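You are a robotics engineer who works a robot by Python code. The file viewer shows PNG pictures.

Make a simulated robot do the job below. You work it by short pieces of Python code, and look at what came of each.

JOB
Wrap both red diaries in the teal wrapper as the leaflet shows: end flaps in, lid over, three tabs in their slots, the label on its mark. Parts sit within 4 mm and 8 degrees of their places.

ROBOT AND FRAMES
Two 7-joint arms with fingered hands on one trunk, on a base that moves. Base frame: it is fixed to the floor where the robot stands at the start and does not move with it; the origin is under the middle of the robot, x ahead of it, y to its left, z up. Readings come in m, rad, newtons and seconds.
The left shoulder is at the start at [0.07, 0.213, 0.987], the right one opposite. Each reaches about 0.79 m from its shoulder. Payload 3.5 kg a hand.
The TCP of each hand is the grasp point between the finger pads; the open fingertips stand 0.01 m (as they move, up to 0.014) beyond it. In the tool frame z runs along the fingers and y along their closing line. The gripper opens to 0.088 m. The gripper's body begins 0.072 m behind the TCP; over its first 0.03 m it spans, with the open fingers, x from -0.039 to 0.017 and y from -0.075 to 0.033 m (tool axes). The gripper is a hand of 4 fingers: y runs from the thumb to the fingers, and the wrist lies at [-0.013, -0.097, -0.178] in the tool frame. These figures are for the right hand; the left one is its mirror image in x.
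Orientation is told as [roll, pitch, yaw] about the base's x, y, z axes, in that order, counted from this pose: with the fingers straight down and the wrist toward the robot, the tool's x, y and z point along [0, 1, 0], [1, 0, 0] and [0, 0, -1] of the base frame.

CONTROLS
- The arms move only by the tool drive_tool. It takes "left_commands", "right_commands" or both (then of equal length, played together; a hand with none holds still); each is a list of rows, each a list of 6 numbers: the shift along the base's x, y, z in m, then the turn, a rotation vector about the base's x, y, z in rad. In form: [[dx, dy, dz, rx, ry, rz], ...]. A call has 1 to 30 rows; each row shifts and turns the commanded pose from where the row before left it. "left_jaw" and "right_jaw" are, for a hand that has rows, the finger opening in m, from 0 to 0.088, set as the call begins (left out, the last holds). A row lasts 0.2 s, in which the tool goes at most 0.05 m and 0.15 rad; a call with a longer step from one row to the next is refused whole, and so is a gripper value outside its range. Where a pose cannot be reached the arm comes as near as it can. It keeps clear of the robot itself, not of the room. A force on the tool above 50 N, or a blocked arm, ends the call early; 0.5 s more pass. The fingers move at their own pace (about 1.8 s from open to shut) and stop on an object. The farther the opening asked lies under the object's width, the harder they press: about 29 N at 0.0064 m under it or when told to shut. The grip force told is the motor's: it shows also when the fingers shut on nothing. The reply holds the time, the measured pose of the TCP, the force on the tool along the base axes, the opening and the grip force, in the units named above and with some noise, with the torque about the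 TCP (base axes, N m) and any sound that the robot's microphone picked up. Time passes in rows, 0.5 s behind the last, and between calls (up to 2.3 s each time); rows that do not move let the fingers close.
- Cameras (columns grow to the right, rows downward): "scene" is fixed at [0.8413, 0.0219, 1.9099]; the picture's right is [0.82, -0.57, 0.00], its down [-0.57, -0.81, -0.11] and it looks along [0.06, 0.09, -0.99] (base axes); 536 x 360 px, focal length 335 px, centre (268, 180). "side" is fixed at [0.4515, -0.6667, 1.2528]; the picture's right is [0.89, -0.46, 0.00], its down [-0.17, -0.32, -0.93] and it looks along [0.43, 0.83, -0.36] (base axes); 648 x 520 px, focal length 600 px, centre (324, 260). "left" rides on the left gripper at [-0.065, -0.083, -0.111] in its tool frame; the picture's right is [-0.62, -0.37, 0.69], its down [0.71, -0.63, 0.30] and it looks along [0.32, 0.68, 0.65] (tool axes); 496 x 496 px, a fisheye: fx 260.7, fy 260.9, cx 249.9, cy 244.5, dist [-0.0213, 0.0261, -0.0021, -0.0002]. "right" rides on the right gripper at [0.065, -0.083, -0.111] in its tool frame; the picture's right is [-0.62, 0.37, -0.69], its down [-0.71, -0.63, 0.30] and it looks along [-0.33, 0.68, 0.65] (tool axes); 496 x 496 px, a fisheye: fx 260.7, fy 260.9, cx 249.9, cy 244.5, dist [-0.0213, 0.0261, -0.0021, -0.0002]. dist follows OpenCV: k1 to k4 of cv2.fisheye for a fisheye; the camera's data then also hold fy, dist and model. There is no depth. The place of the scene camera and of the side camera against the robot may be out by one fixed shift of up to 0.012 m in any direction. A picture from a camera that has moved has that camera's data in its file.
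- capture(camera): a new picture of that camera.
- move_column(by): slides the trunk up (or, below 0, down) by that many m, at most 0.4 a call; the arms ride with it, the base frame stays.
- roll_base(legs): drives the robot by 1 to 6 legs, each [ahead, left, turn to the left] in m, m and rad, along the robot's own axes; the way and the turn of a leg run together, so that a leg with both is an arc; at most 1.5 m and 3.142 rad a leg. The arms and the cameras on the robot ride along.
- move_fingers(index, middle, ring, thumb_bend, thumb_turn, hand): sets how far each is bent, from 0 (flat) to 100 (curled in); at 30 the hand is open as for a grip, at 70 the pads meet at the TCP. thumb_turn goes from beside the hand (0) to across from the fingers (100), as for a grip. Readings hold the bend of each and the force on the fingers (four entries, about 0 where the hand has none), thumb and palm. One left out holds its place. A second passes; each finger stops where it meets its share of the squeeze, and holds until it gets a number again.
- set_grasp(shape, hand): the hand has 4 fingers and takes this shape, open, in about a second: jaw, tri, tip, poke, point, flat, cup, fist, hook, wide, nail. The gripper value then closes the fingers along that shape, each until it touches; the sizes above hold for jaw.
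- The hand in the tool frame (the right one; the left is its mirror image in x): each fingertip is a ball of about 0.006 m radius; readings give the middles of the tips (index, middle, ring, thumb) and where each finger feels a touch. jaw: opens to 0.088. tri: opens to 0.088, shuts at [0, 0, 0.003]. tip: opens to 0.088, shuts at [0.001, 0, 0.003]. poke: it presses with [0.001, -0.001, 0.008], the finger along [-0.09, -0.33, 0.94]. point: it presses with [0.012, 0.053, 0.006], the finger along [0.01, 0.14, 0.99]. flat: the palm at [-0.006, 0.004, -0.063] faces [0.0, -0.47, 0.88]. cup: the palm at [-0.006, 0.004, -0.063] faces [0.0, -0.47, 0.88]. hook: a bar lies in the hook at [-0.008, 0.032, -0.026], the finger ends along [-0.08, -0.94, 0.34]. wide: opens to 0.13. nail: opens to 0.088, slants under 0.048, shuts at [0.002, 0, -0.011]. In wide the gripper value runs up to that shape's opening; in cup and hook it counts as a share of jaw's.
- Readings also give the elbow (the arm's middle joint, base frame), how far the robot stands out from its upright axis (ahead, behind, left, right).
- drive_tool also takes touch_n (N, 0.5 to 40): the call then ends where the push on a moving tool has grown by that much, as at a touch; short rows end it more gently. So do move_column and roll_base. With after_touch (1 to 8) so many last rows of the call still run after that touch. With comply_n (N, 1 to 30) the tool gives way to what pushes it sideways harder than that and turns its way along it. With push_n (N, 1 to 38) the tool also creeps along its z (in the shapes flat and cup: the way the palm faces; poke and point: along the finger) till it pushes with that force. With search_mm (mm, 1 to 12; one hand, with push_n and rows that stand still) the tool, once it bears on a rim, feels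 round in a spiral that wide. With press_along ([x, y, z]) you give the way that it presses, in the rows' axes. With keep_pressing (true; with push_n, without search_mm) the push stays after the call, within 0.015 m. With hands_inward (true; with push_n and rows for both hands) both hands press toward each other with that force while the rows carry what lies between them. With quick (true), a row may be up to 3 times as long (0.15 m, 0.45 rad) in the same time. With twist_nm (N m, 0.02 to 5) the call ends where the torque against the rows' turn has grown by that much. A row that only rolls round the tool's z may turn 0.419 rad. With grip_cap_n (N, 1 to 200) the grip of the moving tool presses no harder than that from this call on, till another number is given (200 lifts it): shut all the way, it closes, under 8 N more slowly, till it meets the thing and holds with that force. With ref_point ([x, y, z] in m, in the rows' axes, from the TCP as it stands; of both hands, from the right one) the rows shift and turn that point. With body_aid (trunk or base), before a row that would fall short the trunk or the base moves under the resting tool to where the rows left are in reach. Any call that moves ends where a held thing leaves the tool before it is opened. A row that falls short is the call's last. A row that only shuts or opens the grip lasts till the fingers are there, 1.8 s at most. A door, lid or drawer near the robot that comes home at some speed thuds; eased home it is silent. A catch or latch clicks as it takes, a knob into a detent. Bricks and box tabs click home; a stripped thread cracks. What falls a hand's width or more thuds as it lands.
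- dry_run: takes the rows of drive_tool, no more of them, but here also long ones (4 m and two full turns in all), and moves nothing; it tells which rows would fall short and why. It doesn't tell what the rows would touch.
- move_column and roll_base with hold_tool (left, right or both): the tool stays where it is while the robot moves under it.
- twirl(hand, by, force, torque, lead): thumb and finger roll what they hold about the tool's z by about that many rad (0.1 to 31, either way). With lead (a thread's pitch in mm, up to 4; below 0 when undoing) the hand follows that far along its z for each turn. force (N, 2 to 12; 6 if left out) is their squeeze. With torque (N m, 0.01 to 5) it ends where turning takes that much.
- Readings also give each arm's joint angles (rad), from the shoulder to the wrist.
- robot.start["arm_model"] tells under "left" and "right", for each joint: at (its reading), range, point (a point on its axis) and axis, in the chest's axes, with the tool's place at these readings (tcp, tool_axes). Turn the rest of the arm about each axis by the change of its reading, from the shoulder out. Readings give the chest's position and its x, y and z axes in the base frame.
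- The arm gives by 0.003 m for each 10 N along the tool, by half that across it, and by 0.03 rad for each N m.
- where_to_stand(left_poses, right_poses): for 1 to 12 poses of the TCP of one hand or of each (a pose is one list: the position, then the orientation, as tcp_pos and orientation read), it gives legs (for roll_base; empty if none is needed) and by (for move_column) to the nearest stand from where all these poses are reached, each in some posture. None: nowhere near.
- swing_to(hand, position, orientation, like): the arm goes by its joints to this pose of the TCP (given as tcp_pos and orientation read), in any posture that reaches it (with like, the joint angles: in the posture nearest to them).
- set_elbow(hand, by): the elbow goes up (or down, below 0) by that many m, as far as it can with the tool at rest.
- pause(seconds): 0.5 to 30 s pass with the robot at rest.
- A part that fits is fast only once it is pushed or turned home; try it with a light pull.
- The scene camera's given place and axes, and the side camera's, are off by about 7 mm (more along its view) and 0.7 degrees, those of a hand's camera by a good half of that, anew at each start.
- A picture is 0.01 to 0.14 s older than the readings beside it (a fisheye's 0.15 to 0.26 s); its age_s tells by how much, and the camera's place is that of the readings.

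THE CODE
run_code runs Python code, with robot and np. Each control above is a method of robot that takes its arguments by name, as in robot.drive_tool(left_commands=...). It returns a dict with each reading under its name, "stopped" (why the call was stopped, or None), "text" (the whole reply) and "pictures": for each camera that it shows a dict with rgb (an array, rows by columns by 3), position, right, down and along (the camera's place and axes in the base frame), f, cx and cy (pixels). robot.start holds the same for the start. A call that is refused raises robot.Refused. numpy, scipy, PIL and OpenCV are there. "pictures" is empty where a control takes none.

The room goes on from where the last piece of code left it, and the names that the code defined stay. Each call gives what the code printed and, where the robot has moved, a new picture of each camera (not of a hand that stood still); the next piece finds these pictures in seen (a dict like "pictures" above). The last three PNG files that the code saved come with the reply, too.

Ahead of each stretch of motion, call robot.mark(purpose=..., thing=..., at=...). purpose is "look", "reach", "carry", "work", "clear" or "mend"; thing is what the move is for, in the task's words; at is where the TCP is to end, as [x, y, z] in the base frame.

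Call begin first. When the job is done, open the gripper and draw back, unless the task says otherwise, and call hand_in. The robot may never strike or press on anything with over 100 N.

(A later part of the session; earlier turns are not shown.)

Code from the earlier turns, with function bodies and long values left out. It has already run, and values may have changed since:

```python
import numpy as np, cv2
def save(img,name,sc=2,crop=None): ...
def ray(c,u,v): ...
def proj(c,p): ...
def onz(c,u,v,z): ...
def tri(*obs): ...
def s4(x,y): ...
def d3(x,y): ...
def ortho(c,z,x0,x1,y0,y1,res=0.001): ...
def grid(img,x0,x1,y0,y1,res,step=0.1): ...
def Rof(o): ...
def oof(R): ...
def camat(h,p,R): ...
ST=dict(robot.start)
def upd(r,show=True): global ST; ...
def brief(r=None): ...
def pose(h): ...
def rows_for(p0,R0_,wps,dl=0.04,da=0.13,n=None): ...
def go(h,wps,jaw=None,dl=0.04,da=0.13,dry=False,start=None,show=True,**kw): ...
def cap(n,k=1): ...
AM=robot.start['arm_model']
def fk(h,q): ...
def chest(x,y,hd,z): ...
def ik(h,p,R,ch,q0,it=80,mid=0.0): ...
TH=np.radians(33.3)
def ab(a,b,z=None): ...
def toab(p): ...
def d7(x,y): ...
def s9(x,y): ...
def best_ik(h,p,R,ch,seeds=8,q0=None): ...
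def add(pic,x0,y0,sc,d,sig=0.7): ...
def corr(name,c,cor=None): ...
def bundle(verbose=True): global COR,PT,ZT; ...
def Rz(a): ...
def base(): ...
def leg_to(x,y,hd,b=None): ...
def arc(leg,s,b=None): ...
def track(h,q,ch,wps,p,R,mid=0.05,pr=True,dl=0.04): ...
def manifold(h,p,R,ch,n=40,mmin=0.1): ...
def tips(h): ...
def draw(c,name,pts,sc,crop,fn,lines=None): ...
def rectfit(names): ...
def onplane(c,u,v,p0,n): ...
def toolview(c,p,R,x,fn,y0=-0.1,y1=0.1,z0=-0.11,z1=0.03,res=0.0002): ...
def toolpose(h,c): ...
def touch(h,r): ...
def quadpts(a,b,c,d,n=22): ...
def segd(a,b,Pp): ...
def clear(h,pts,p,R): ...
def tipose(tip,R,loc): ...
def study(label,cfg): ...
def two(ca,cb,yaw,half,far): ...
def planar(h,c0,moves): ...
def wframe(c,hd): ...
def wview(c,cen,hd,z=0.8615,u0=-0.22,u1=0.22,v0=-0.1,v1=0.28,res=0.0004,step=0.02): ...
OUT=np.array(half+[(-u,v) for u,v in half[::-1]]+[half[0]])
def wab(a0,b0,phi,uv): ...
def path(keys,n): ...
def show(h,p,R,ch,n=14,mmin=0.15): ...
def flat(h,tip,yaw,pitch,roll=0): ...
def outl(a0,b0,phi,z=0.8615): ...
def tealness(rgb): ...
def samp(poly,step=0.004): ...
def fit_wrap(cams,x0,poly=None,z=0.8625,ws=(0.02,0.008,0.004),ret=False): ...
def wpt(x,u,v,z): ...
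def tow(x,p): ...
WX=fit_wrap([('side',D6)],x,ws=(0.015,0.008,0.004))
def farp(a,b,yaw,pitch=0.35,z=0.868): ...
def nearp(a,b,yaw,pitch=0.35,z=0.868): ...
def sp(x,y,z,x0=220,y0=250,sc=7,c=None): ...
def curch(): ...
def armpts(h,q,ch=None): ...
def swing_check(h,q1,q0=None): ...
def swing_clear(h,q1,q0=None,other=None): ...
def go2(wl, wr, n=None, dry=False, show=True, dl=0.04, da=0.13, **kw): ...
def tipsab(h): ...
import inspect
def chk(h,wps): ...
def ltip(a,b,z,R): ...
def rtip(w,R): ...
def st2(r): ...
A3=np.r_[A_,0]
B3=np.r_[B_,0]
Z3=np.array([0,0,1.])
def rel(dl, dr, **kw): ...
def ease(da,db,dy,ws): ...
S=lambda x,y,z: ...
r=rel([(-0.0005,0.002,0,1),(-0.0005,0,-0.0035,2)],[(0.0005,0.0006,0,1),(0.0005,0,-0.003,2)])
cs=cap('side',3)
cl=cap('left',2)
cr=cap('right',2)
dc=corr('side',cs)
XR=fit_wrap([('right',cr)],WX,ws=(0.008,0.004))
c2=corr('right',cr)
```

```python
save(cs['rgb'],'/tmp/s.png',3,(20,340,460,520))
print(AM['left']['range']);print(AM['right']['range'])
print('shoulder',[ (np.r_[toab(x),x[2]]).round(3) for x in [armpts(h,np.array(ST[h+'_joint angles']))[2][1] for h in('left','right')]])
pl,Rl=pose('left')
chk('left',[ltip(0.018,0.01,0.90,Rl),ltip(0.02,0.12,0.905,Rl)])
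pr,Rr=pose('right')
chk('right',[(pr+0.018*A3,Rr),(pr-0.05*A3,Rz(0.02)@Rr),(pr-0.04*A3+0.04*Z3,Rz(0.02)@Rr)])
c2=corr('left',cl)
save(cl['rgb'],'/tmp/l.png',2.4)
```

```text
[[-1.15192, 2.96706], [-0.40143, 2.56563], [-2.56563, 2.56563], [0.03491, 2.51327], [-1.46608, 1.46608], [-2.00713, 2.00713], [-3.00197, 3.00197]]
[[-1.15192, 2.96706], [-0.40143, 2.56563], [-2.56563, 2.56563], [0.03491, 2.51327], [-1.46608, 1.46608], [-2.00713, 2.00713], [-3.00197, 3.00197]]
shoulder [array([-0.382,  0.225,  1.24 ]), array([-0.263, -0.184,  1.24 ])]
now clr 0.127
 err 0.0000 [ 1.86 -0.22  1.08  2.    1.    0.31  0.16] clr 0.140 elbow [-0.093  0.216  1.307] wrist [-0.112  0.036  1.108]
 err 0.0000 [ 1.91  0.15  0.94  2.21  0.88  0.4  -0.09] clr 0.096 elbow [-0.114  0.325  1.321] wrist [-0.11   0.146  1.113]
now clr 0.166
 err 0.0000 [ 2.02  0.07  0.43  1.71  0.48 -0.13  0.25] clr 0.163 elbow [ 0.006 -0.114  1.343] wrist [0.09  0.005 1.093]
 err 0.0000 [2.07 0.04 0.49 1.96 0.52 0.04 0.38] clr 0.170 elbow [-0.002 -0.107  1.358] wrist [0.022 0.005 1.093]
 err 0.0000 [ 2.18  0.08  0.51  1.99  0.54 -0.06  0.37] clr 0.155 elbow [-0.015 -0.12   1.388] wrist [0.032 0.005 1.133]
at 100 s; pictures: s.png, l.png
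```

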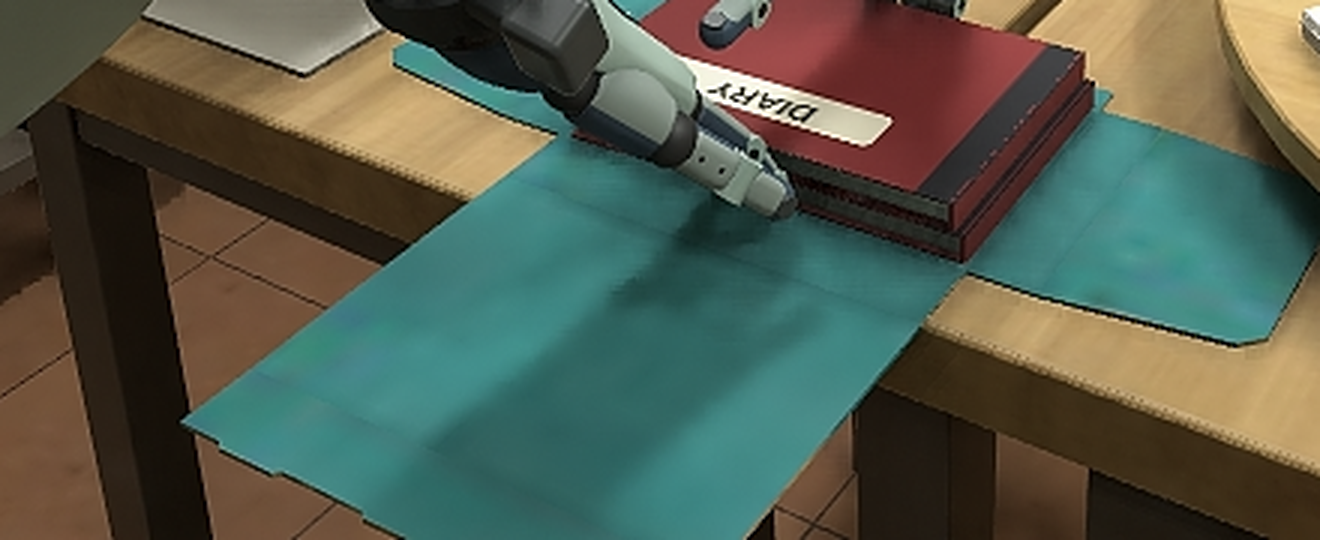

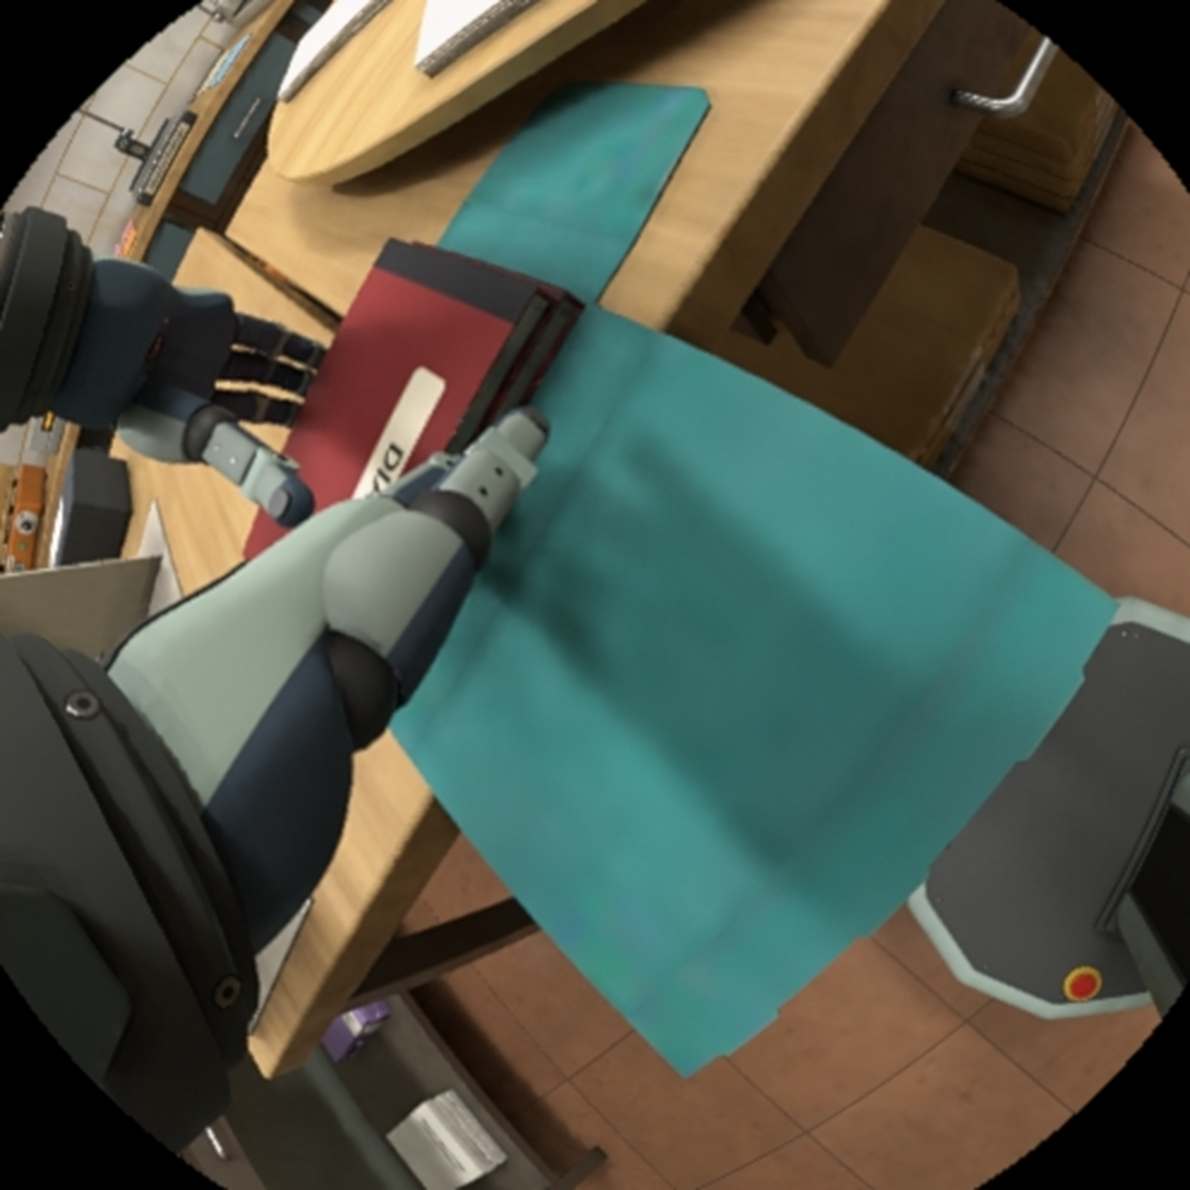

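```python
for n,(x,y) in dict(t1a=(110,62),t1b=(300,133),t1c=(465,198),t2a=(928,326),t2b=(1100,390),t2c=(1310,467)).items(): print(n,sp(x,y,0.861,20,340,3,dc).round(4))
pl,Rl=pose('left');pr,Rr=pose('right')
def rr(da,db,dz,rv=(0,0,0),n=1): return [[float(x) for x in np.r_[(da*A3+db*B3+dz*Z3)/n,np.array(rv)/n]] for _ in range(n)]
L_=rr(-0.004,0,0)+rr(-0.006,0,0)+rr(-0.003,0.004,0.02)+rr(0.002,0.03,0.012)+rr(0.003,0.07,0,n=2)
R_=rr(0.004,0,0)+rr(0.006,0,0.001)+rr(0.008,0,0.003)+rr(0.007,0,0)+rr(0,0,-0.001,n=2)
print(robot.dry_run(left_commands=L_,right_commands=R_)['text'])
```

```text
t1a [-0.0169  0.2976]
t1b [-0.0162  0.1881]
t1c [-0.0172  0.1027]
t2a [ 0.0035 -0.0796]
t2b [ 0.0031 -0.1414]
t2c [ 0.0032 -0.2092]
every row is in reach
left fingertips at the last pose, as now bent (base frame): [[0.594, -0.085, 0.911], [0.593, -0.065, 0.905], [0.582, -0.049, 0.915], [0.579, -0.118, 0.937]]
right fingertips at the last pose, as now bent (base frame): [[0.759, -0.059, 0.87], [0.768, -0.071, 0.868], [0.778, -0.081, 0.871], [0.66, -0.136, 0.935]]
at 100 s; pictures: scene, side
```

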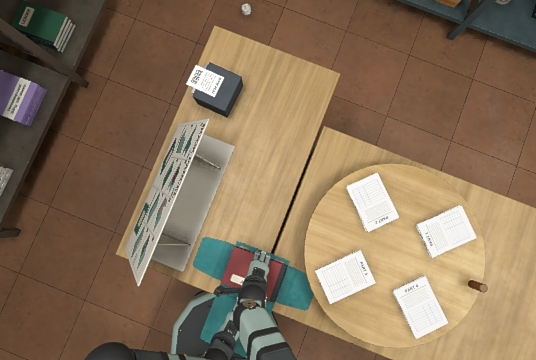

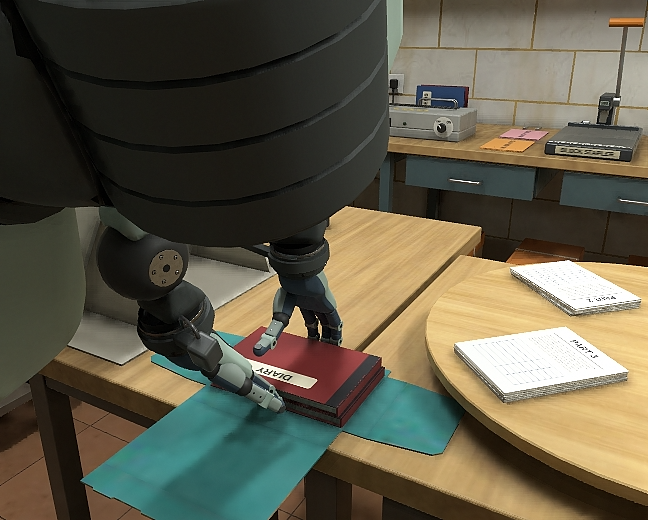

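```python
R_=rr(0.004,0,0.001)+rr(0.006,0,0.002)+rr(0.009,0,0.003)+rr(0.009,0,0)+rr(0,0,-0.003,n=2)
robot.mark(purpose='reach',thing='teal wrapper',at=[float(x) for x in pr+np.sum(R_,0)[:3]])
r=upd(robot.drive_tool(left_commands=L_,right_commands=R_))
st2(r)
cs=cap('side',3);cl=cap('left',2)
save(cs['rgb'],'/tmp/s.png',6,(180,290,420,450))
save(cl['rgb'],'/tmp/l.png',2.4)
```

```text
t 102.1 stopped: None
  L [ 0.5135 -0.1104  0.9134] [-0.001  0.278  0.429] F [-0.4, -0.1, 0.4] w 0.0807 g 0.1 ff [0.0, 0.0, 0.0, 0.1, 0.1, 0.1]
  R [ 0.71   -0.0998  0.89  ] [0.005 0.472 0.608] F [0.4, -0.1, -0.1] w 0.1295 g 0.2 ff [0.0, 0.0, 0.0, 0.0, 0.0, 0.0]
   ["left joints allow a turn about the tool's z of: [2.443, -1.222]", "right joints allow a turn about the tool's z of: [1.047, -2.094]"]
left [[0.0151, 0.0965, 0.9113], [0.0241, 0.1135, 0.9046], [0.0217, 0.1329, 0.9106], [-0.0156, 0.0762, 0.9381]]
  touch [] F ab [-0.4  0.1  0.4] bend [0.0, 0.0, 0.0, 32.0, 0.0]
right [[0.1713, 0.0269, 0.8686], [0.1726, 0.0127, 0.8681], [0.1739, -0.0011, 0.8704], [0.0466, 0.0166, 0.9335]]
  touch [] F ab [ 0.3 -0.3 -0.1] bend [13.0, 15.0, 12.0, 0.0, 100.0]
at 102 s; pictures: scene, right, left, side, s.png, l.png
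```

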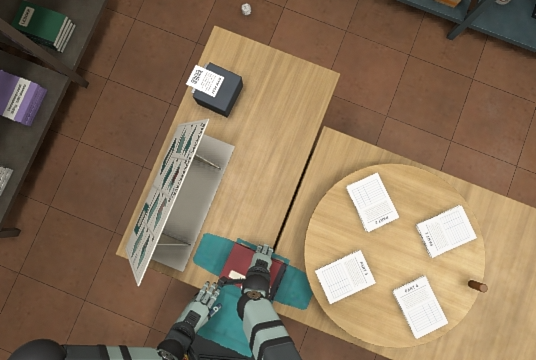

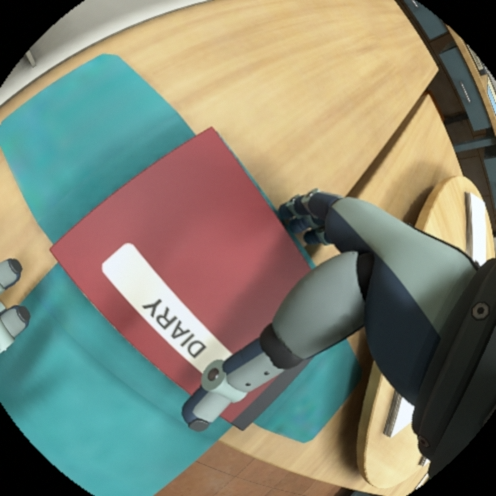

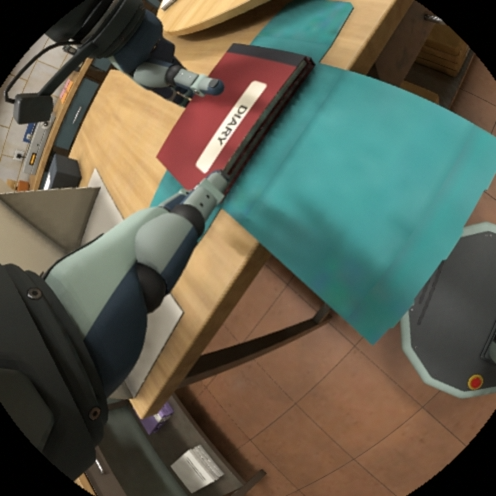

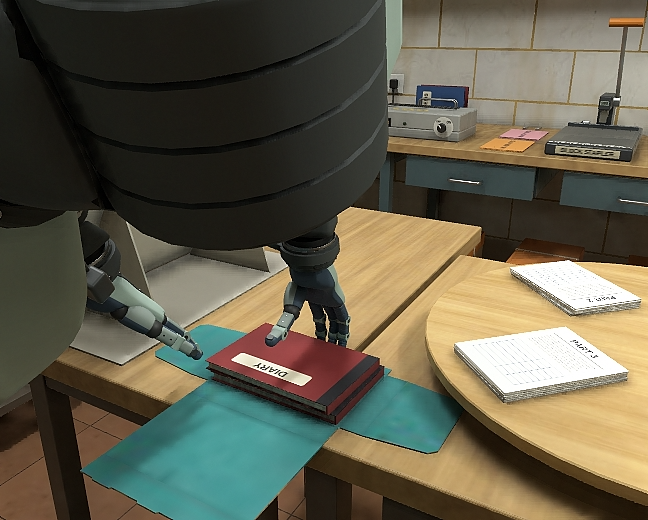

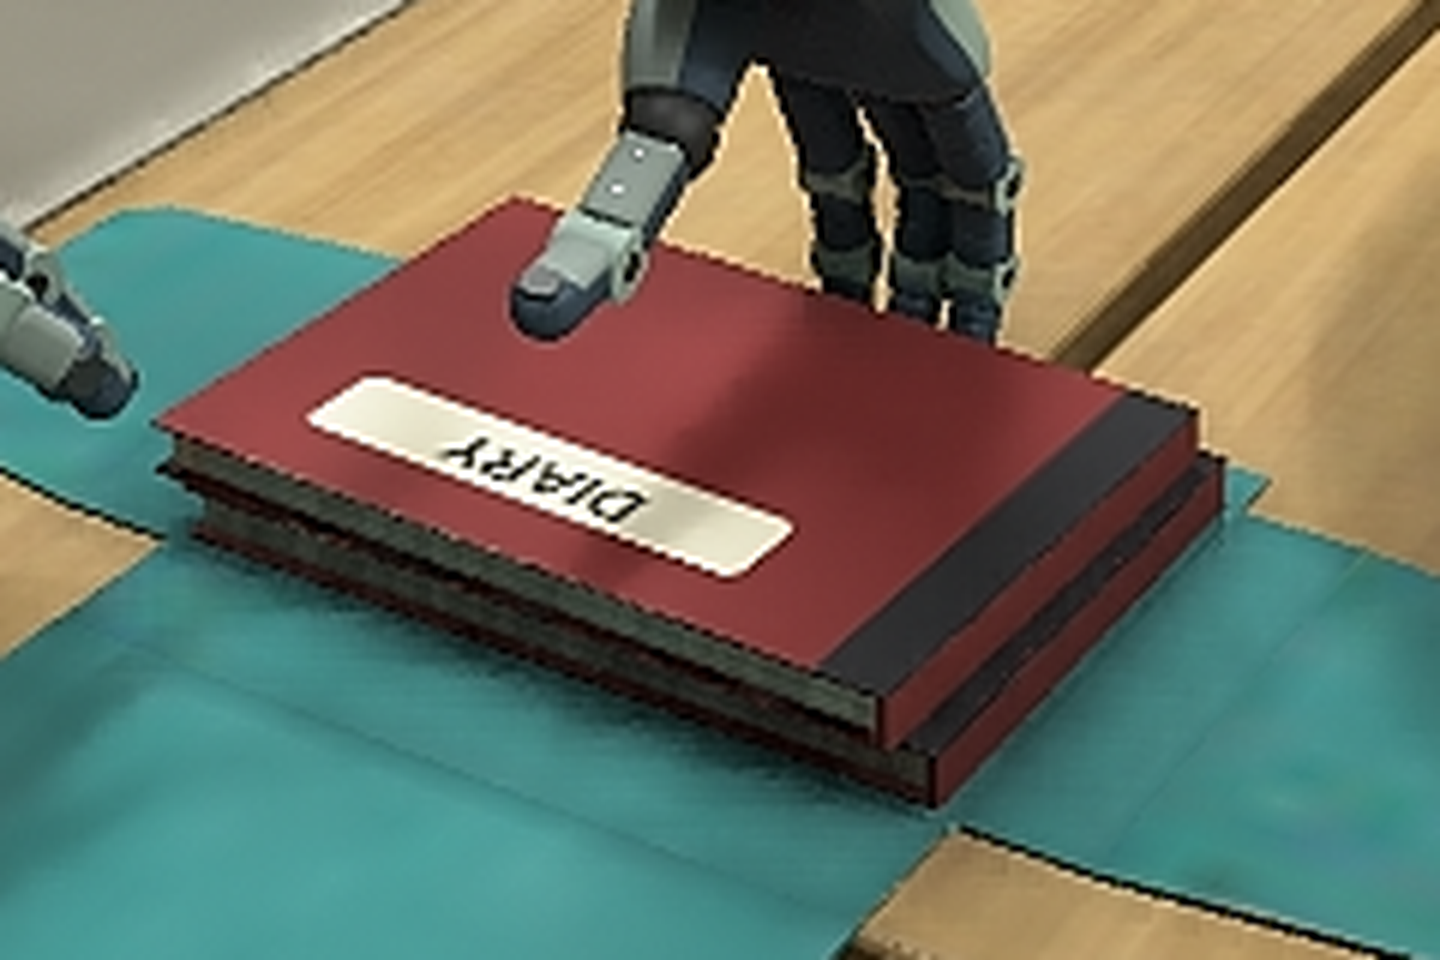

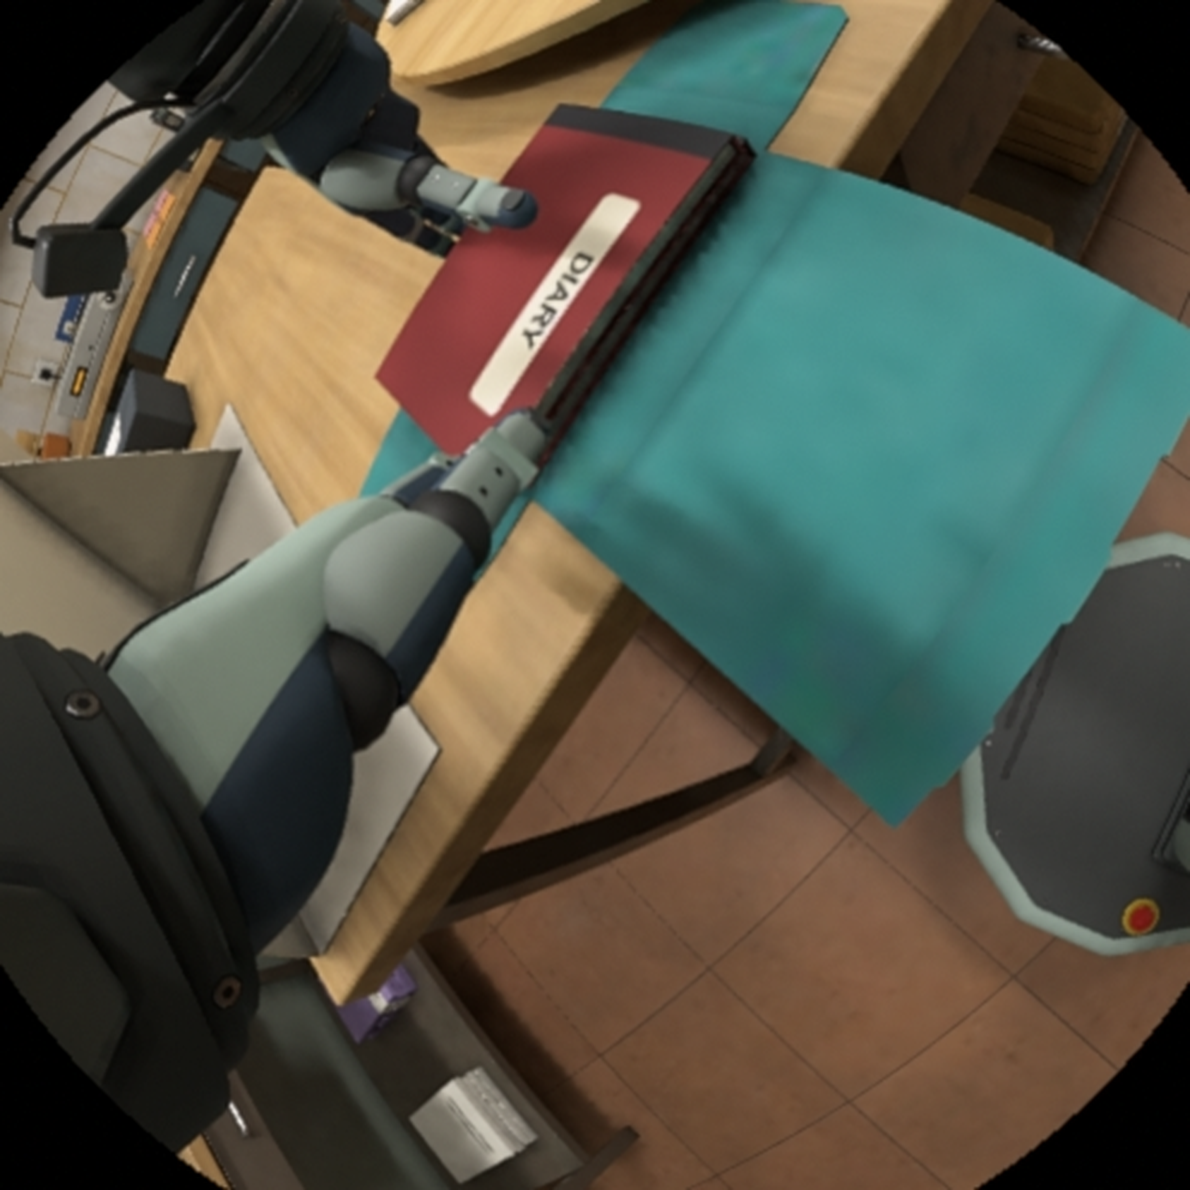

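```python
dc=corr('side',cs);cr=cap('right',2)
WX=fit_wrap([('side',cs)],WX+np.array([0.003,0.003,0.03]),ws=(0.012,0.006,0.004))
zz=0.0015
for n,(x,y,z) in dict(uNR=(881,700,.8858+zz),uFR=(1198,411,.8858+zz),uFL=(516,196,.8858+zz),uNL=(149,423,.8858+zz),lNR=(931,760,.8734+zz),lFR=(1224,456,.8734+zz),bNR=(934,808,.861+zz),bNL=(186,533,.861+zz),bFR=(1224,507,.861+zz)).items(): 
    q=S(x,y,z);print('  ',n,q.round(4),tow(WX,ab(*q,z)).round(4))
XR=fit_wrap([('right',cr)],WX,ws=(0.008,0.004))
save(cr['rgb'],'/tmp/r.png',2.4)
```

```text
wrapper a,b [0.0964 0.014 ] phi 91.2 n 214 grow -0.0000 rms 0.0007
   uNR [ 0.0308 -0.0615] [0.0768 0.0639]
   uFR [ 0.1449 -0.0688] [ 0.0818 -0.0503]
   uFL [0.1549 0.0991] [-0.0863 -0.0568]
   uNL [0.0406 0.1066] [-0.0914  0.0577]
   lNR [ 0.0353 -0.0689] [0.0841 0.0593]
   lFR [ 0.1511 -0.0721] [ 0.085  -0.0565]
   bNR [ 0.0386 -0.0678] [0.083  0.0561]
   bNL [0.0433 0.1018] [-0.0866  0.0549]
   bFR [ 0.1523 -0.0721] [ 0.0849 -0.0578]
wrapper a,b [0.0962 0.0154] phi 91.4 n 142 grow -0.0007 rms 0.0004
at 102 s; pictures: r.png
```

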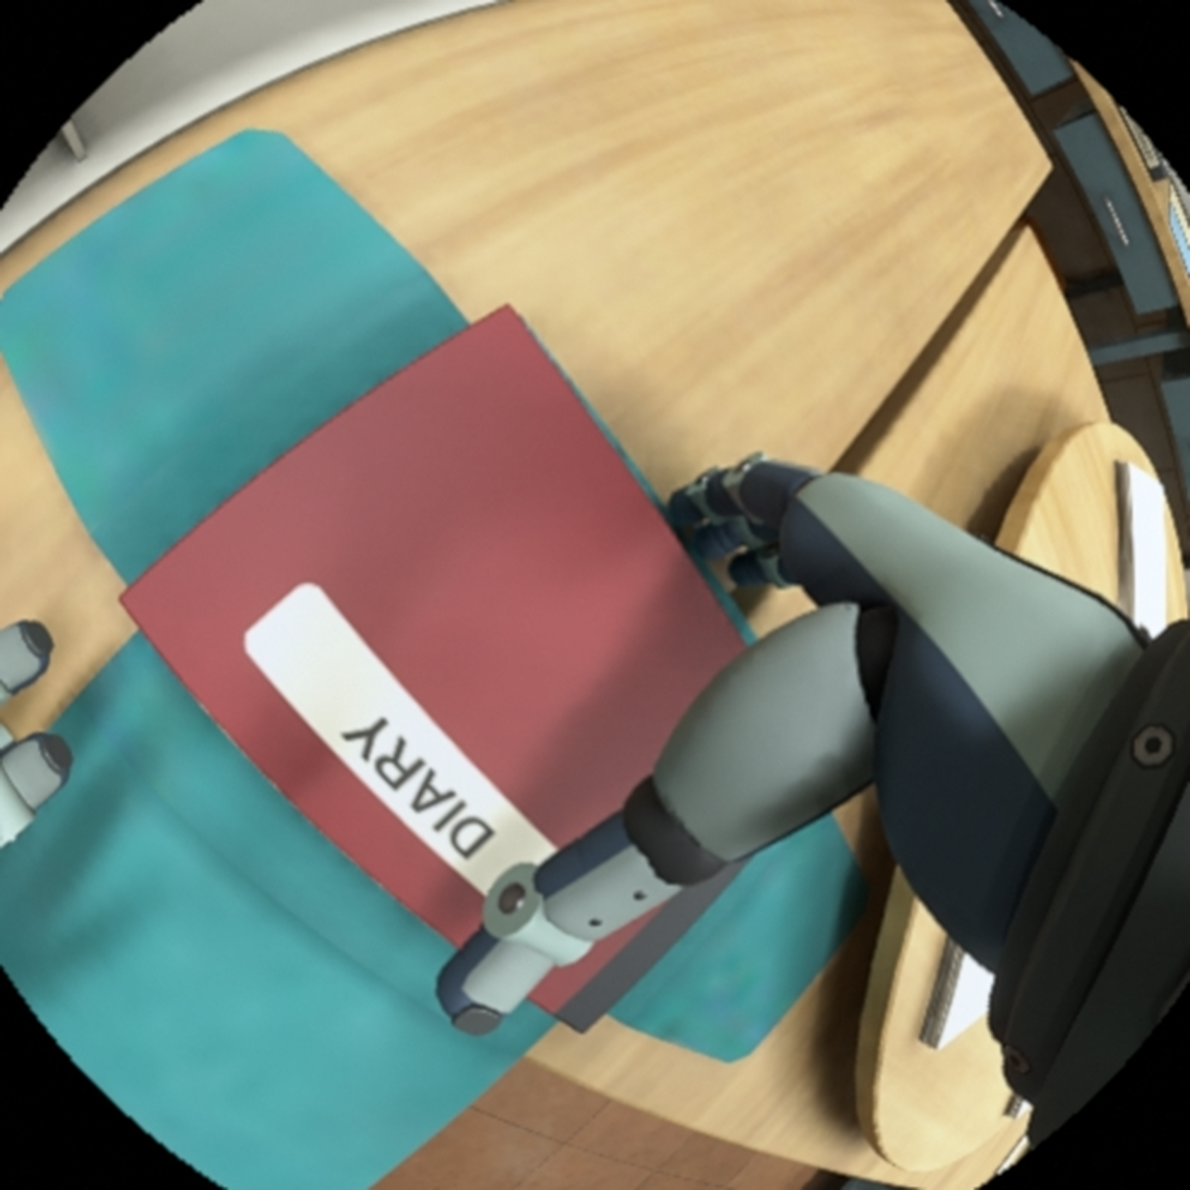

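```python
pr,Rr=pose('right')
R_=rr(0.0015,0,-0.004)+rr(-0.004,0,-0.0005)+rr(-0.008,0,0)+rr(-0.033,0,0,n=3)
robot.mark(purpose='work',thing='teal wrapper',at=[float(x) for x in pr+np.sum(R_,0)[:3]])
r=upd(robot.drive_tool(right_commands=R_))
st2(r)
cs=cap('side',3)
dc=corr('side',cs)
W2=fit_wrap([('side',cs)],WX+np.array([-0.04,-0.002,-0.04]),ws=(0.014,0.008,0.004))
save(cs['rgb'],'/tmp/s.png',3,(40,280,480,520))
```

```text
t 103.8 stopped: None
  L [ 0.5136 -0.1106  0.9133] [-0.001  0.278  0.429] F [0.0, 1.1, 0.5] w 0.0807 g 0.2 ff [0.0, 0.0, 0.0, 0.0, 0.1, 0.0]
  R [ 0.6757 -0.1225  0.8889] [0.005 0.454 0.605] F [3.7, 1.7, 4.5] w 0.1296 g 0.1 ff [0.0, 6.8, 0.0, 0.0, 0.0, 0.1]
   ["right joints allow a turn about the tool's z of: [1.222, -3.142]"]
left [[0.0151, 0.0963, 0.9112], [0.0241, 0.1133, 0.9045], [0.0217, 0.1327, 0.9105], [-0.0157, 0.076, 0.938]]
  touch [] F ab [0.6 0.9 0.5] bend [0.0, 0.0, 0.0, 32.0, 0.0]
right [[0.1306, 0.0266, 0.8687], [0.132, 0.0112, 0.8685], [0.133, -0.0015, 0.8706], [0.0047, 0.0166, 0.9313]]
  touch [None, [0.1331, 0.013, 0.8619], None, None] F ab [ 4.  -0.6  4.5] bend [13.0, 14.0, 12.0, 0.0, 100.0]
wrapper a,b [0.0623 0.0145] phi 91.5 n 199 grow 0.0000 rms 0.0007
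at 104 s; pictures: scene, right, side, s.png
```

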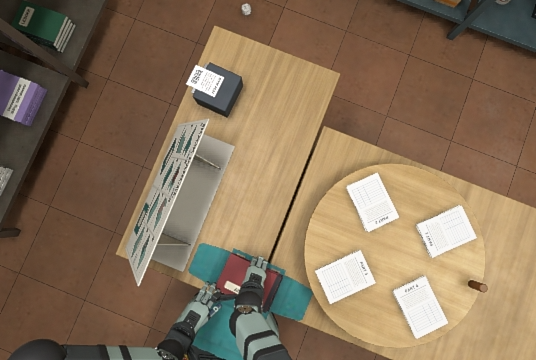

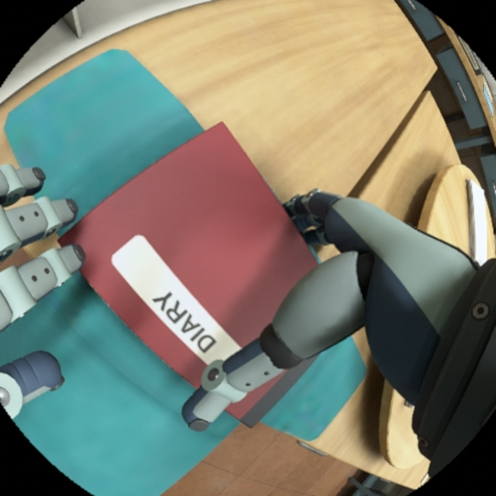

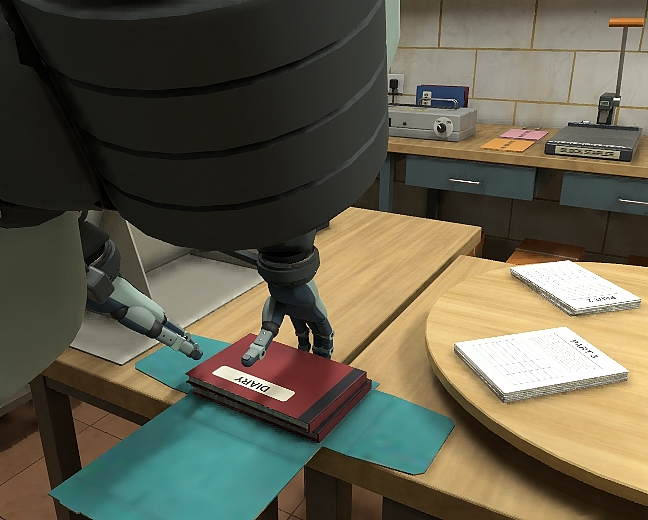

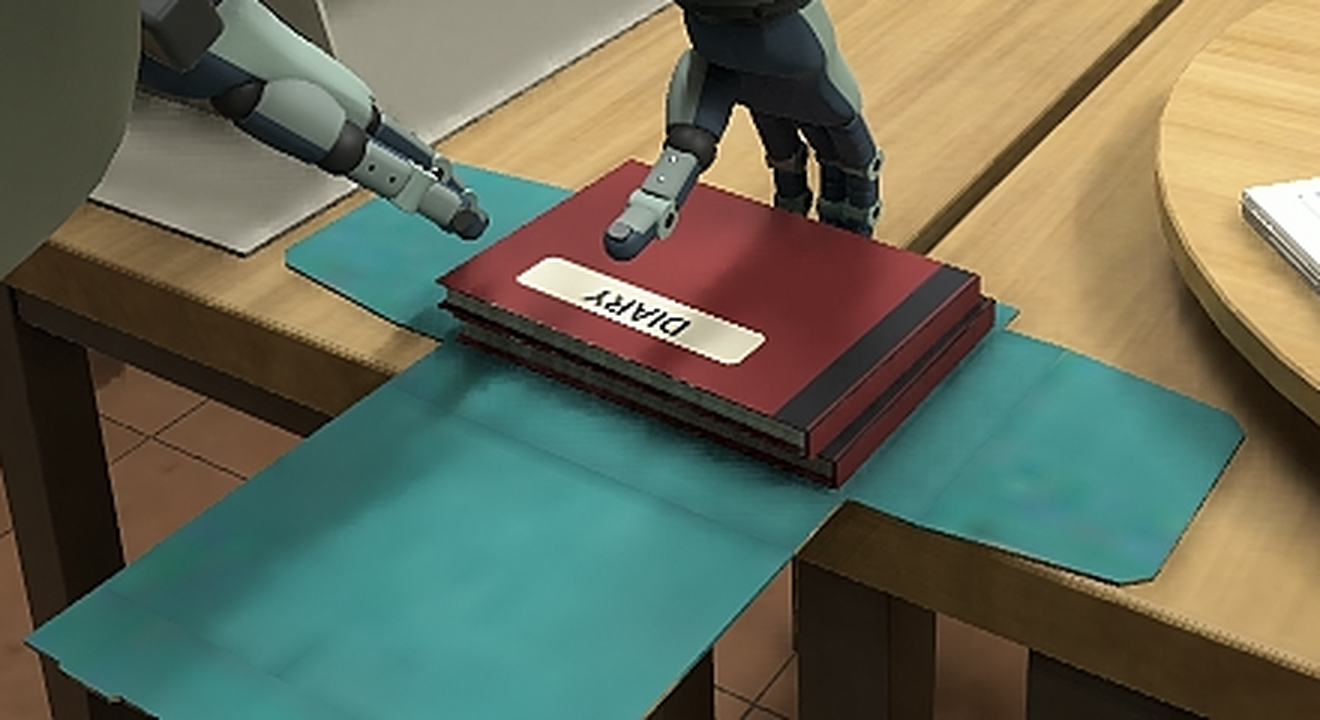

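```python
WX=W2
pr,Rr=pose('right')
R_=rr(-0.007,0.004,0)+rr(-0.010,0.004,0)+rr(-0.010,0.002,0)+rr(-0.007,0,0)
robot.mark(purpose='work',thing='teal wrapper',at=[float(x) for x in pr+np.sum(R_,0)[:3]])
r=upd(robot.drive_tool(right_commands=R_))
st2(r)
cs=cap('side',3)
dc=corr('side',cs)
W2=fit_wrap([('side',cs)],WX+np.array([-0.034,0.004,-0.07]),ws=(0.014,0.008,0.004))
save(cs['rgb'],'/tmp/s.png',3,(0,280,460,520))
```

```text
t 105.0 stopped: None
  L [ 0.5136 -0.1104  0.9133] [-0.001  0.278  0.429] F [-0.4, 0.2, 0.3] w 0.0807 g 0.0 ff [0.0, 0.0, 0.0, 0.0, 0.1, 0.0]
  R [ 0.6411 -0.133   0.8881] [0.003 0.455 0.604] F [2.3, 1.4, 3.4] w 0.1296 g 0.1 ff [0.0, 6.4, 0.1, 0.1, 0.0, 0.0]
   ["right joints allow a turn about the tool's z of: [1.396, -4.538]"]
left [[0.0152, 0.0964, 0.9112], [0.0242, 0.1135, 0.9045], [0.0218, 0.1329, 0.9105], [-0.0155, 0.0762, 0.938]]
  touch [] F ab [-0.2  0.4  0.3] bend [0.0, 0.0, 0.0, 32.0, 0.0]
right [[0.0959, 0.0368, 0.8678], [0.0967, 0.0211, 0.867], [0.0983, 0.0087, 0.8697], [-0.03, 0.0269, 0.9306]]
  touch [None, [0.097, 0.0212, 0.8608], None, None] F ab [ 2.7 -0.1  3.4] bend [13.0, 15.0, 12.0, 0.0, 100.0]
wrapper a,b [0.0265 0.0197] phi 87.7 n 176 grow -0.0000 rms 0.0007
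at 105 s; pictures: scene, right, side, s.png
```

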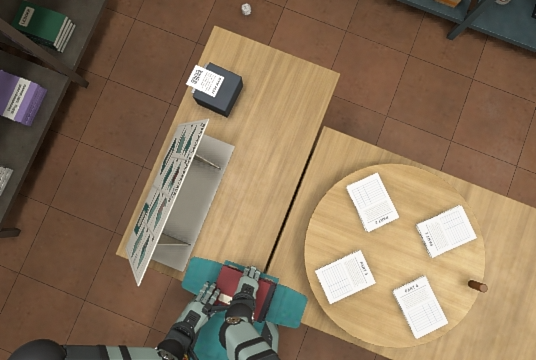

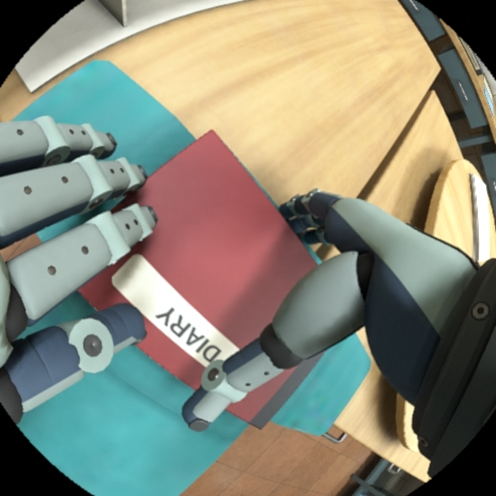

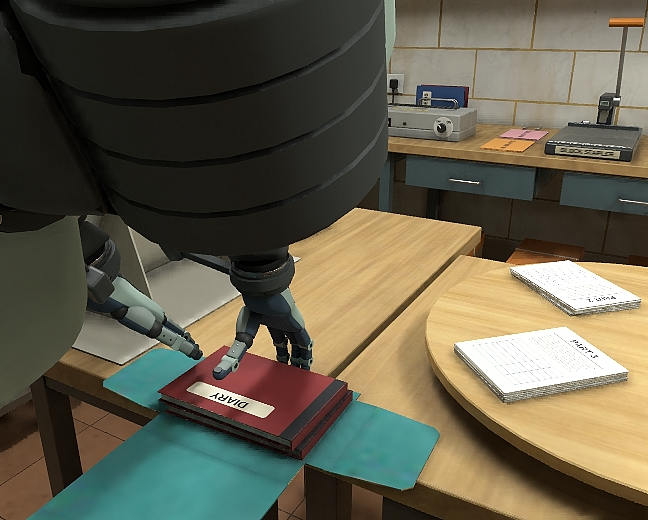

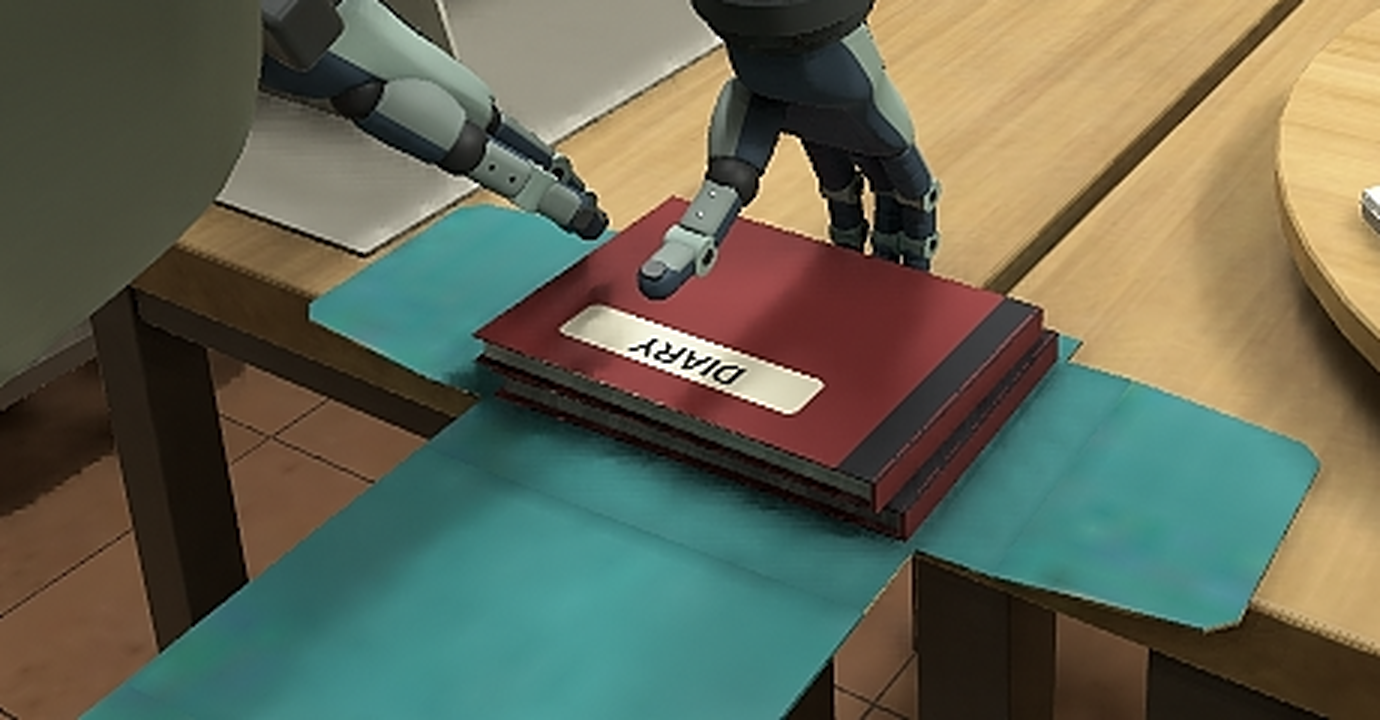

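```python
WX=W2
MIDF=np.array([0.0089,0.0885,-0.0155])
def wyaw(): return TH+np.pi/2-WX[2]
def fpose(h,u,v,z,yaw=0.3,pitch=0.1,roll=0.0,tip=None):
    # u>0 is outward on the hand's own side; yaw>0 turns the fingers inward
    s=1 if h=='right' else -1
    R=Rof([s*roll,pitch,wyaw()+s*yaw]);t=(MIDF if tip is None else np.array(tip))*[-s,1,1]
    return wpt(WX,s*u,v,z)-R@t,R
FP=[(0.145,0.085,0.885),(0.138,0.072,0.843),(0.137,0.047,0.843),(0.137,0.046,0.862),(0.132,0.043,0.880),(0.120,0.038,0.897),(0.103,0.033,0.910),(0.085,0.030,0.918),(0.068,0.028,0.913),(0.058,0.028,0.903),(0.056,0.028,0.896)]
b0=base();c_now=curch()
def moved(h,st):
    # pose of a hand that rides along to the stand st=(a,b,dyaw)
    b0=base();p,R=pose(h);d=TH+st[2]-b0[2];xy=ab(st[0],st[1])
    return np.r_[xy[:2],0]+Rz(d)@(p-np.r_[b0[:2],0]),Rz(d)@R
for st in [(-0.56,0.02,0.04),(-0.60,0.02,0.04)]:
    xy=ab(st[0],st[1]);ch=chest(xy[0],xy[1],TH+st[2],1.235)
    for h in('left','right'):
        p,R=moved(h,st);print(st,h)
        track(h,np.array(ST[h+'_joint angles']),ch,[fpose(h,*FP[i]) for i in (0,2,5,7,10)],p,R)
```

```text
(-0.56, 0.02, 0.04) left
  err 0.000 marg 0.30 [ 1.84  0.58  0.7   2.17  0.55  0.65 -0.58] elbow [-0.25  0.39] 1.28
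  err 0.000 marg 0.46 [ 1.71  0.51  0.7   1.93  0.44  0.58 -0.69] elbow [-0.24  0.37] 1.25
  err 0.000 marg 0.51 [ 1.84  0.49  0.78  2.    0.6   0.51 -0.54] elbow [-0.24  0.37] 1.29
  err 0.000 marg 0.53 [ 1.87  0.38  0.85  1.96  0.7   0.45 -0.42] elbow [-0.23  0.34] 1.3
  err 0.000 marg 0.64 [ 1.8   0.28  0.87  1.88  0.7   0.48 -0.38] elbow [-0.22  0.31] 1.28
(-0.56, 0.02, 0.04) right
  err 0.000 marg 0.33 [ 2.07  0.37  0.18  2.19  0.04  0.58 -0.61] elbow [-0.22 -0.28] 1.34
  err 0.000 marg 0.44 [ 1.91  0.32  0.23  1.96  0.03  0.51 -0.59] elbow [-0.2  -0.27] 1.3
  err 0.000 marg 0.47 [ 2.08  0.29  0.28  2.04  0.14  0.43 -0.48] elbow [-0.22 -0.26] 1.35
  err 0.000 marg 0.48 [ 2.13  0.2   0.36  2.03  0.23  0.39 -0.35] elbow [-0.22 -0.23] 1.37
  err 0.000 marg 0.52 [ 2.04  0.11  0.41  1.96  0.27  0.41 -0.28] elbow [-0.21 -0.2 ] 1.34
(-0.6, 0.02, 0.04) left
  err 0.000 marg 0.33 [ 1.84  0.55  0.72  2.02  0.52  0.53 -0.63] elbow [-0.29  0.38] 1.28
  err 0.000 marg 0.61 [ 1.7   0.47  0.72  1.78  0.43  0.46 -0.71] elbow [-0.27  0.36] 1.25
  err 0.000 marg 0.68 [ 1.83  0.45  0.79  1.84  0.57  0.39 -0.61] elbow [-0.27  0.36] 1.29
  err 0.000 marg 0.69 [ 1.85  0.35  0.85  1.8   0.66  0.35 -0.51] elbow [-0.27  0.33] 1.3
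  err 0.000 marg 0.65 [ 1.78  0.25  0.86  1.71  0.66  0.37 -0.48] elbow [-0.25  0.3 ] 1.28
(-0.6, 0.02, 0.04) right
  err 0.000 marg 0.46 [ 2.06  0.34  0.19  2.04  0.04  0.45 -0.58] elbow [-0.26 -0.27] 1.34
  err 0.000 marg 0.59 [ 1.89  0.28  0.23  1.8   0.03  0.38 -0.57] elbow [-0.24 -0.26] 1.3
  err 0.000 marg 0.63 [ 2.05  0.26  0.27  1.88  0.12  0.31 -0.48] elbow [-0.25 -0.25] 1.34
  err 0.000 marg 0.58 [ 2.09  0.18  0.35  1.87  0.2   0.27 -0.38] elbow [-0.26 -0.22] 1.36
  err 0.000 marg 0.50 [ 2.01  0.1   0.39  1.8   0.24  0.29 -0.32] elbow [-0.25 -0.2 ] 1.34
at 105 s; pictures: none, as the robot has not moved
```

```python
pr,Rr=pose('right')
R_=rr(0.0,0,0.008)+rr(0.002,0,0.022)+rr(0,0,0.022)
robot.mark(purpose='clear',thing='teal wrapper',at=[float(x) for x in pr+np.sum(R_,0)[:3]])
L_=rr(0,0,0.008,n=3)
r=upd(robot.drive_tool(left_commands=L_,right_commands=R_))
tipsab('right');tipsab('left')
st=(-0.555,0.02,0.04);xy=ab(st[0],st[1])
robot.mark(purpose='reach',thing='end flaps',at=[float(x) for x in moved('right',st)[0]])
r=upd(robot.roll_base(legs=[leg_to(xy[0],xy[1],TH+st[2])]))
print(toab(np.r_[base()[:2],0]),base()[2]-TH);tipsab('right');tipsab('left')
```

```text
t 106.1 stopped: None
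  L [ 0.515  -0.1113  0.9221] [-0.001  0.278  0.429] F [-0.6, 0.6, -0.4] w 0.0807 g 0.2 ff [0.0, 0.0, 0.1, 0.0, 0.1, 0.0]
  R [ 0.6396 -0.1334  0.9379] [0.007 0.471 0.607] F [0.4, 0.2, -0.1] w 0.1296 g 0.0 ff [0.0, 0.0, 0.1, 0.0, 0.0, 0.0]
   ["left joints allow a turn about the tool's z of: [2.793, -1.222]", "right joints allow a turn about the tool's z of: [1.396, -4.538]"]
right [[0.094, 0.0374, 0.9166], [0.0946, 0.0233, 0.915], [0.0966, 0.0093, 0.9183], [-0.0308, 0.0272, 0.9813]]
left [[0.0159, 0.0949, 0.92], [0.0249, 0.1119, 0.9133], [0.0225, 0.1313, 0.9193], [-0.0149, 0.0747, 0.9468]]
t 108.2 stopped: None
  L [ 0.4289 -0.244   0.921 ] [0.001 0.277 0.185] F [0.8, 0.3, 1.0] w 0.0807 g 0.0 ff [0.1, 0.0, 0.0, 0.0, 0.0, 0.0]
  R [ 0.546  -0.2952  0.939 ] [0.008 0.472 0.361] F [-0.2, -0.1, 0.4] w 0.1296 g 0.0 ff [0.1, 0.0, 0.0, 0.0, 0.0, 0.1]
[-0.5546  0.0184] 0.04180535908588834
right [[-0.0733, -0.0632, 0.9176], [-0.076, -0.0783, 0.9163], [-0.0777, -0.091, 0.9193], [-0.1968, -0.0427, 0.9824]]
left [[-0.1367, 0.0122, 0.919], [-0.1238, 0.0266, 0.9123], [-0.1214, 0.0459, 0.9183], [-0.1715, -0.0, 0.9457]]
at 108 s; pictures: scene, right, left, side
```

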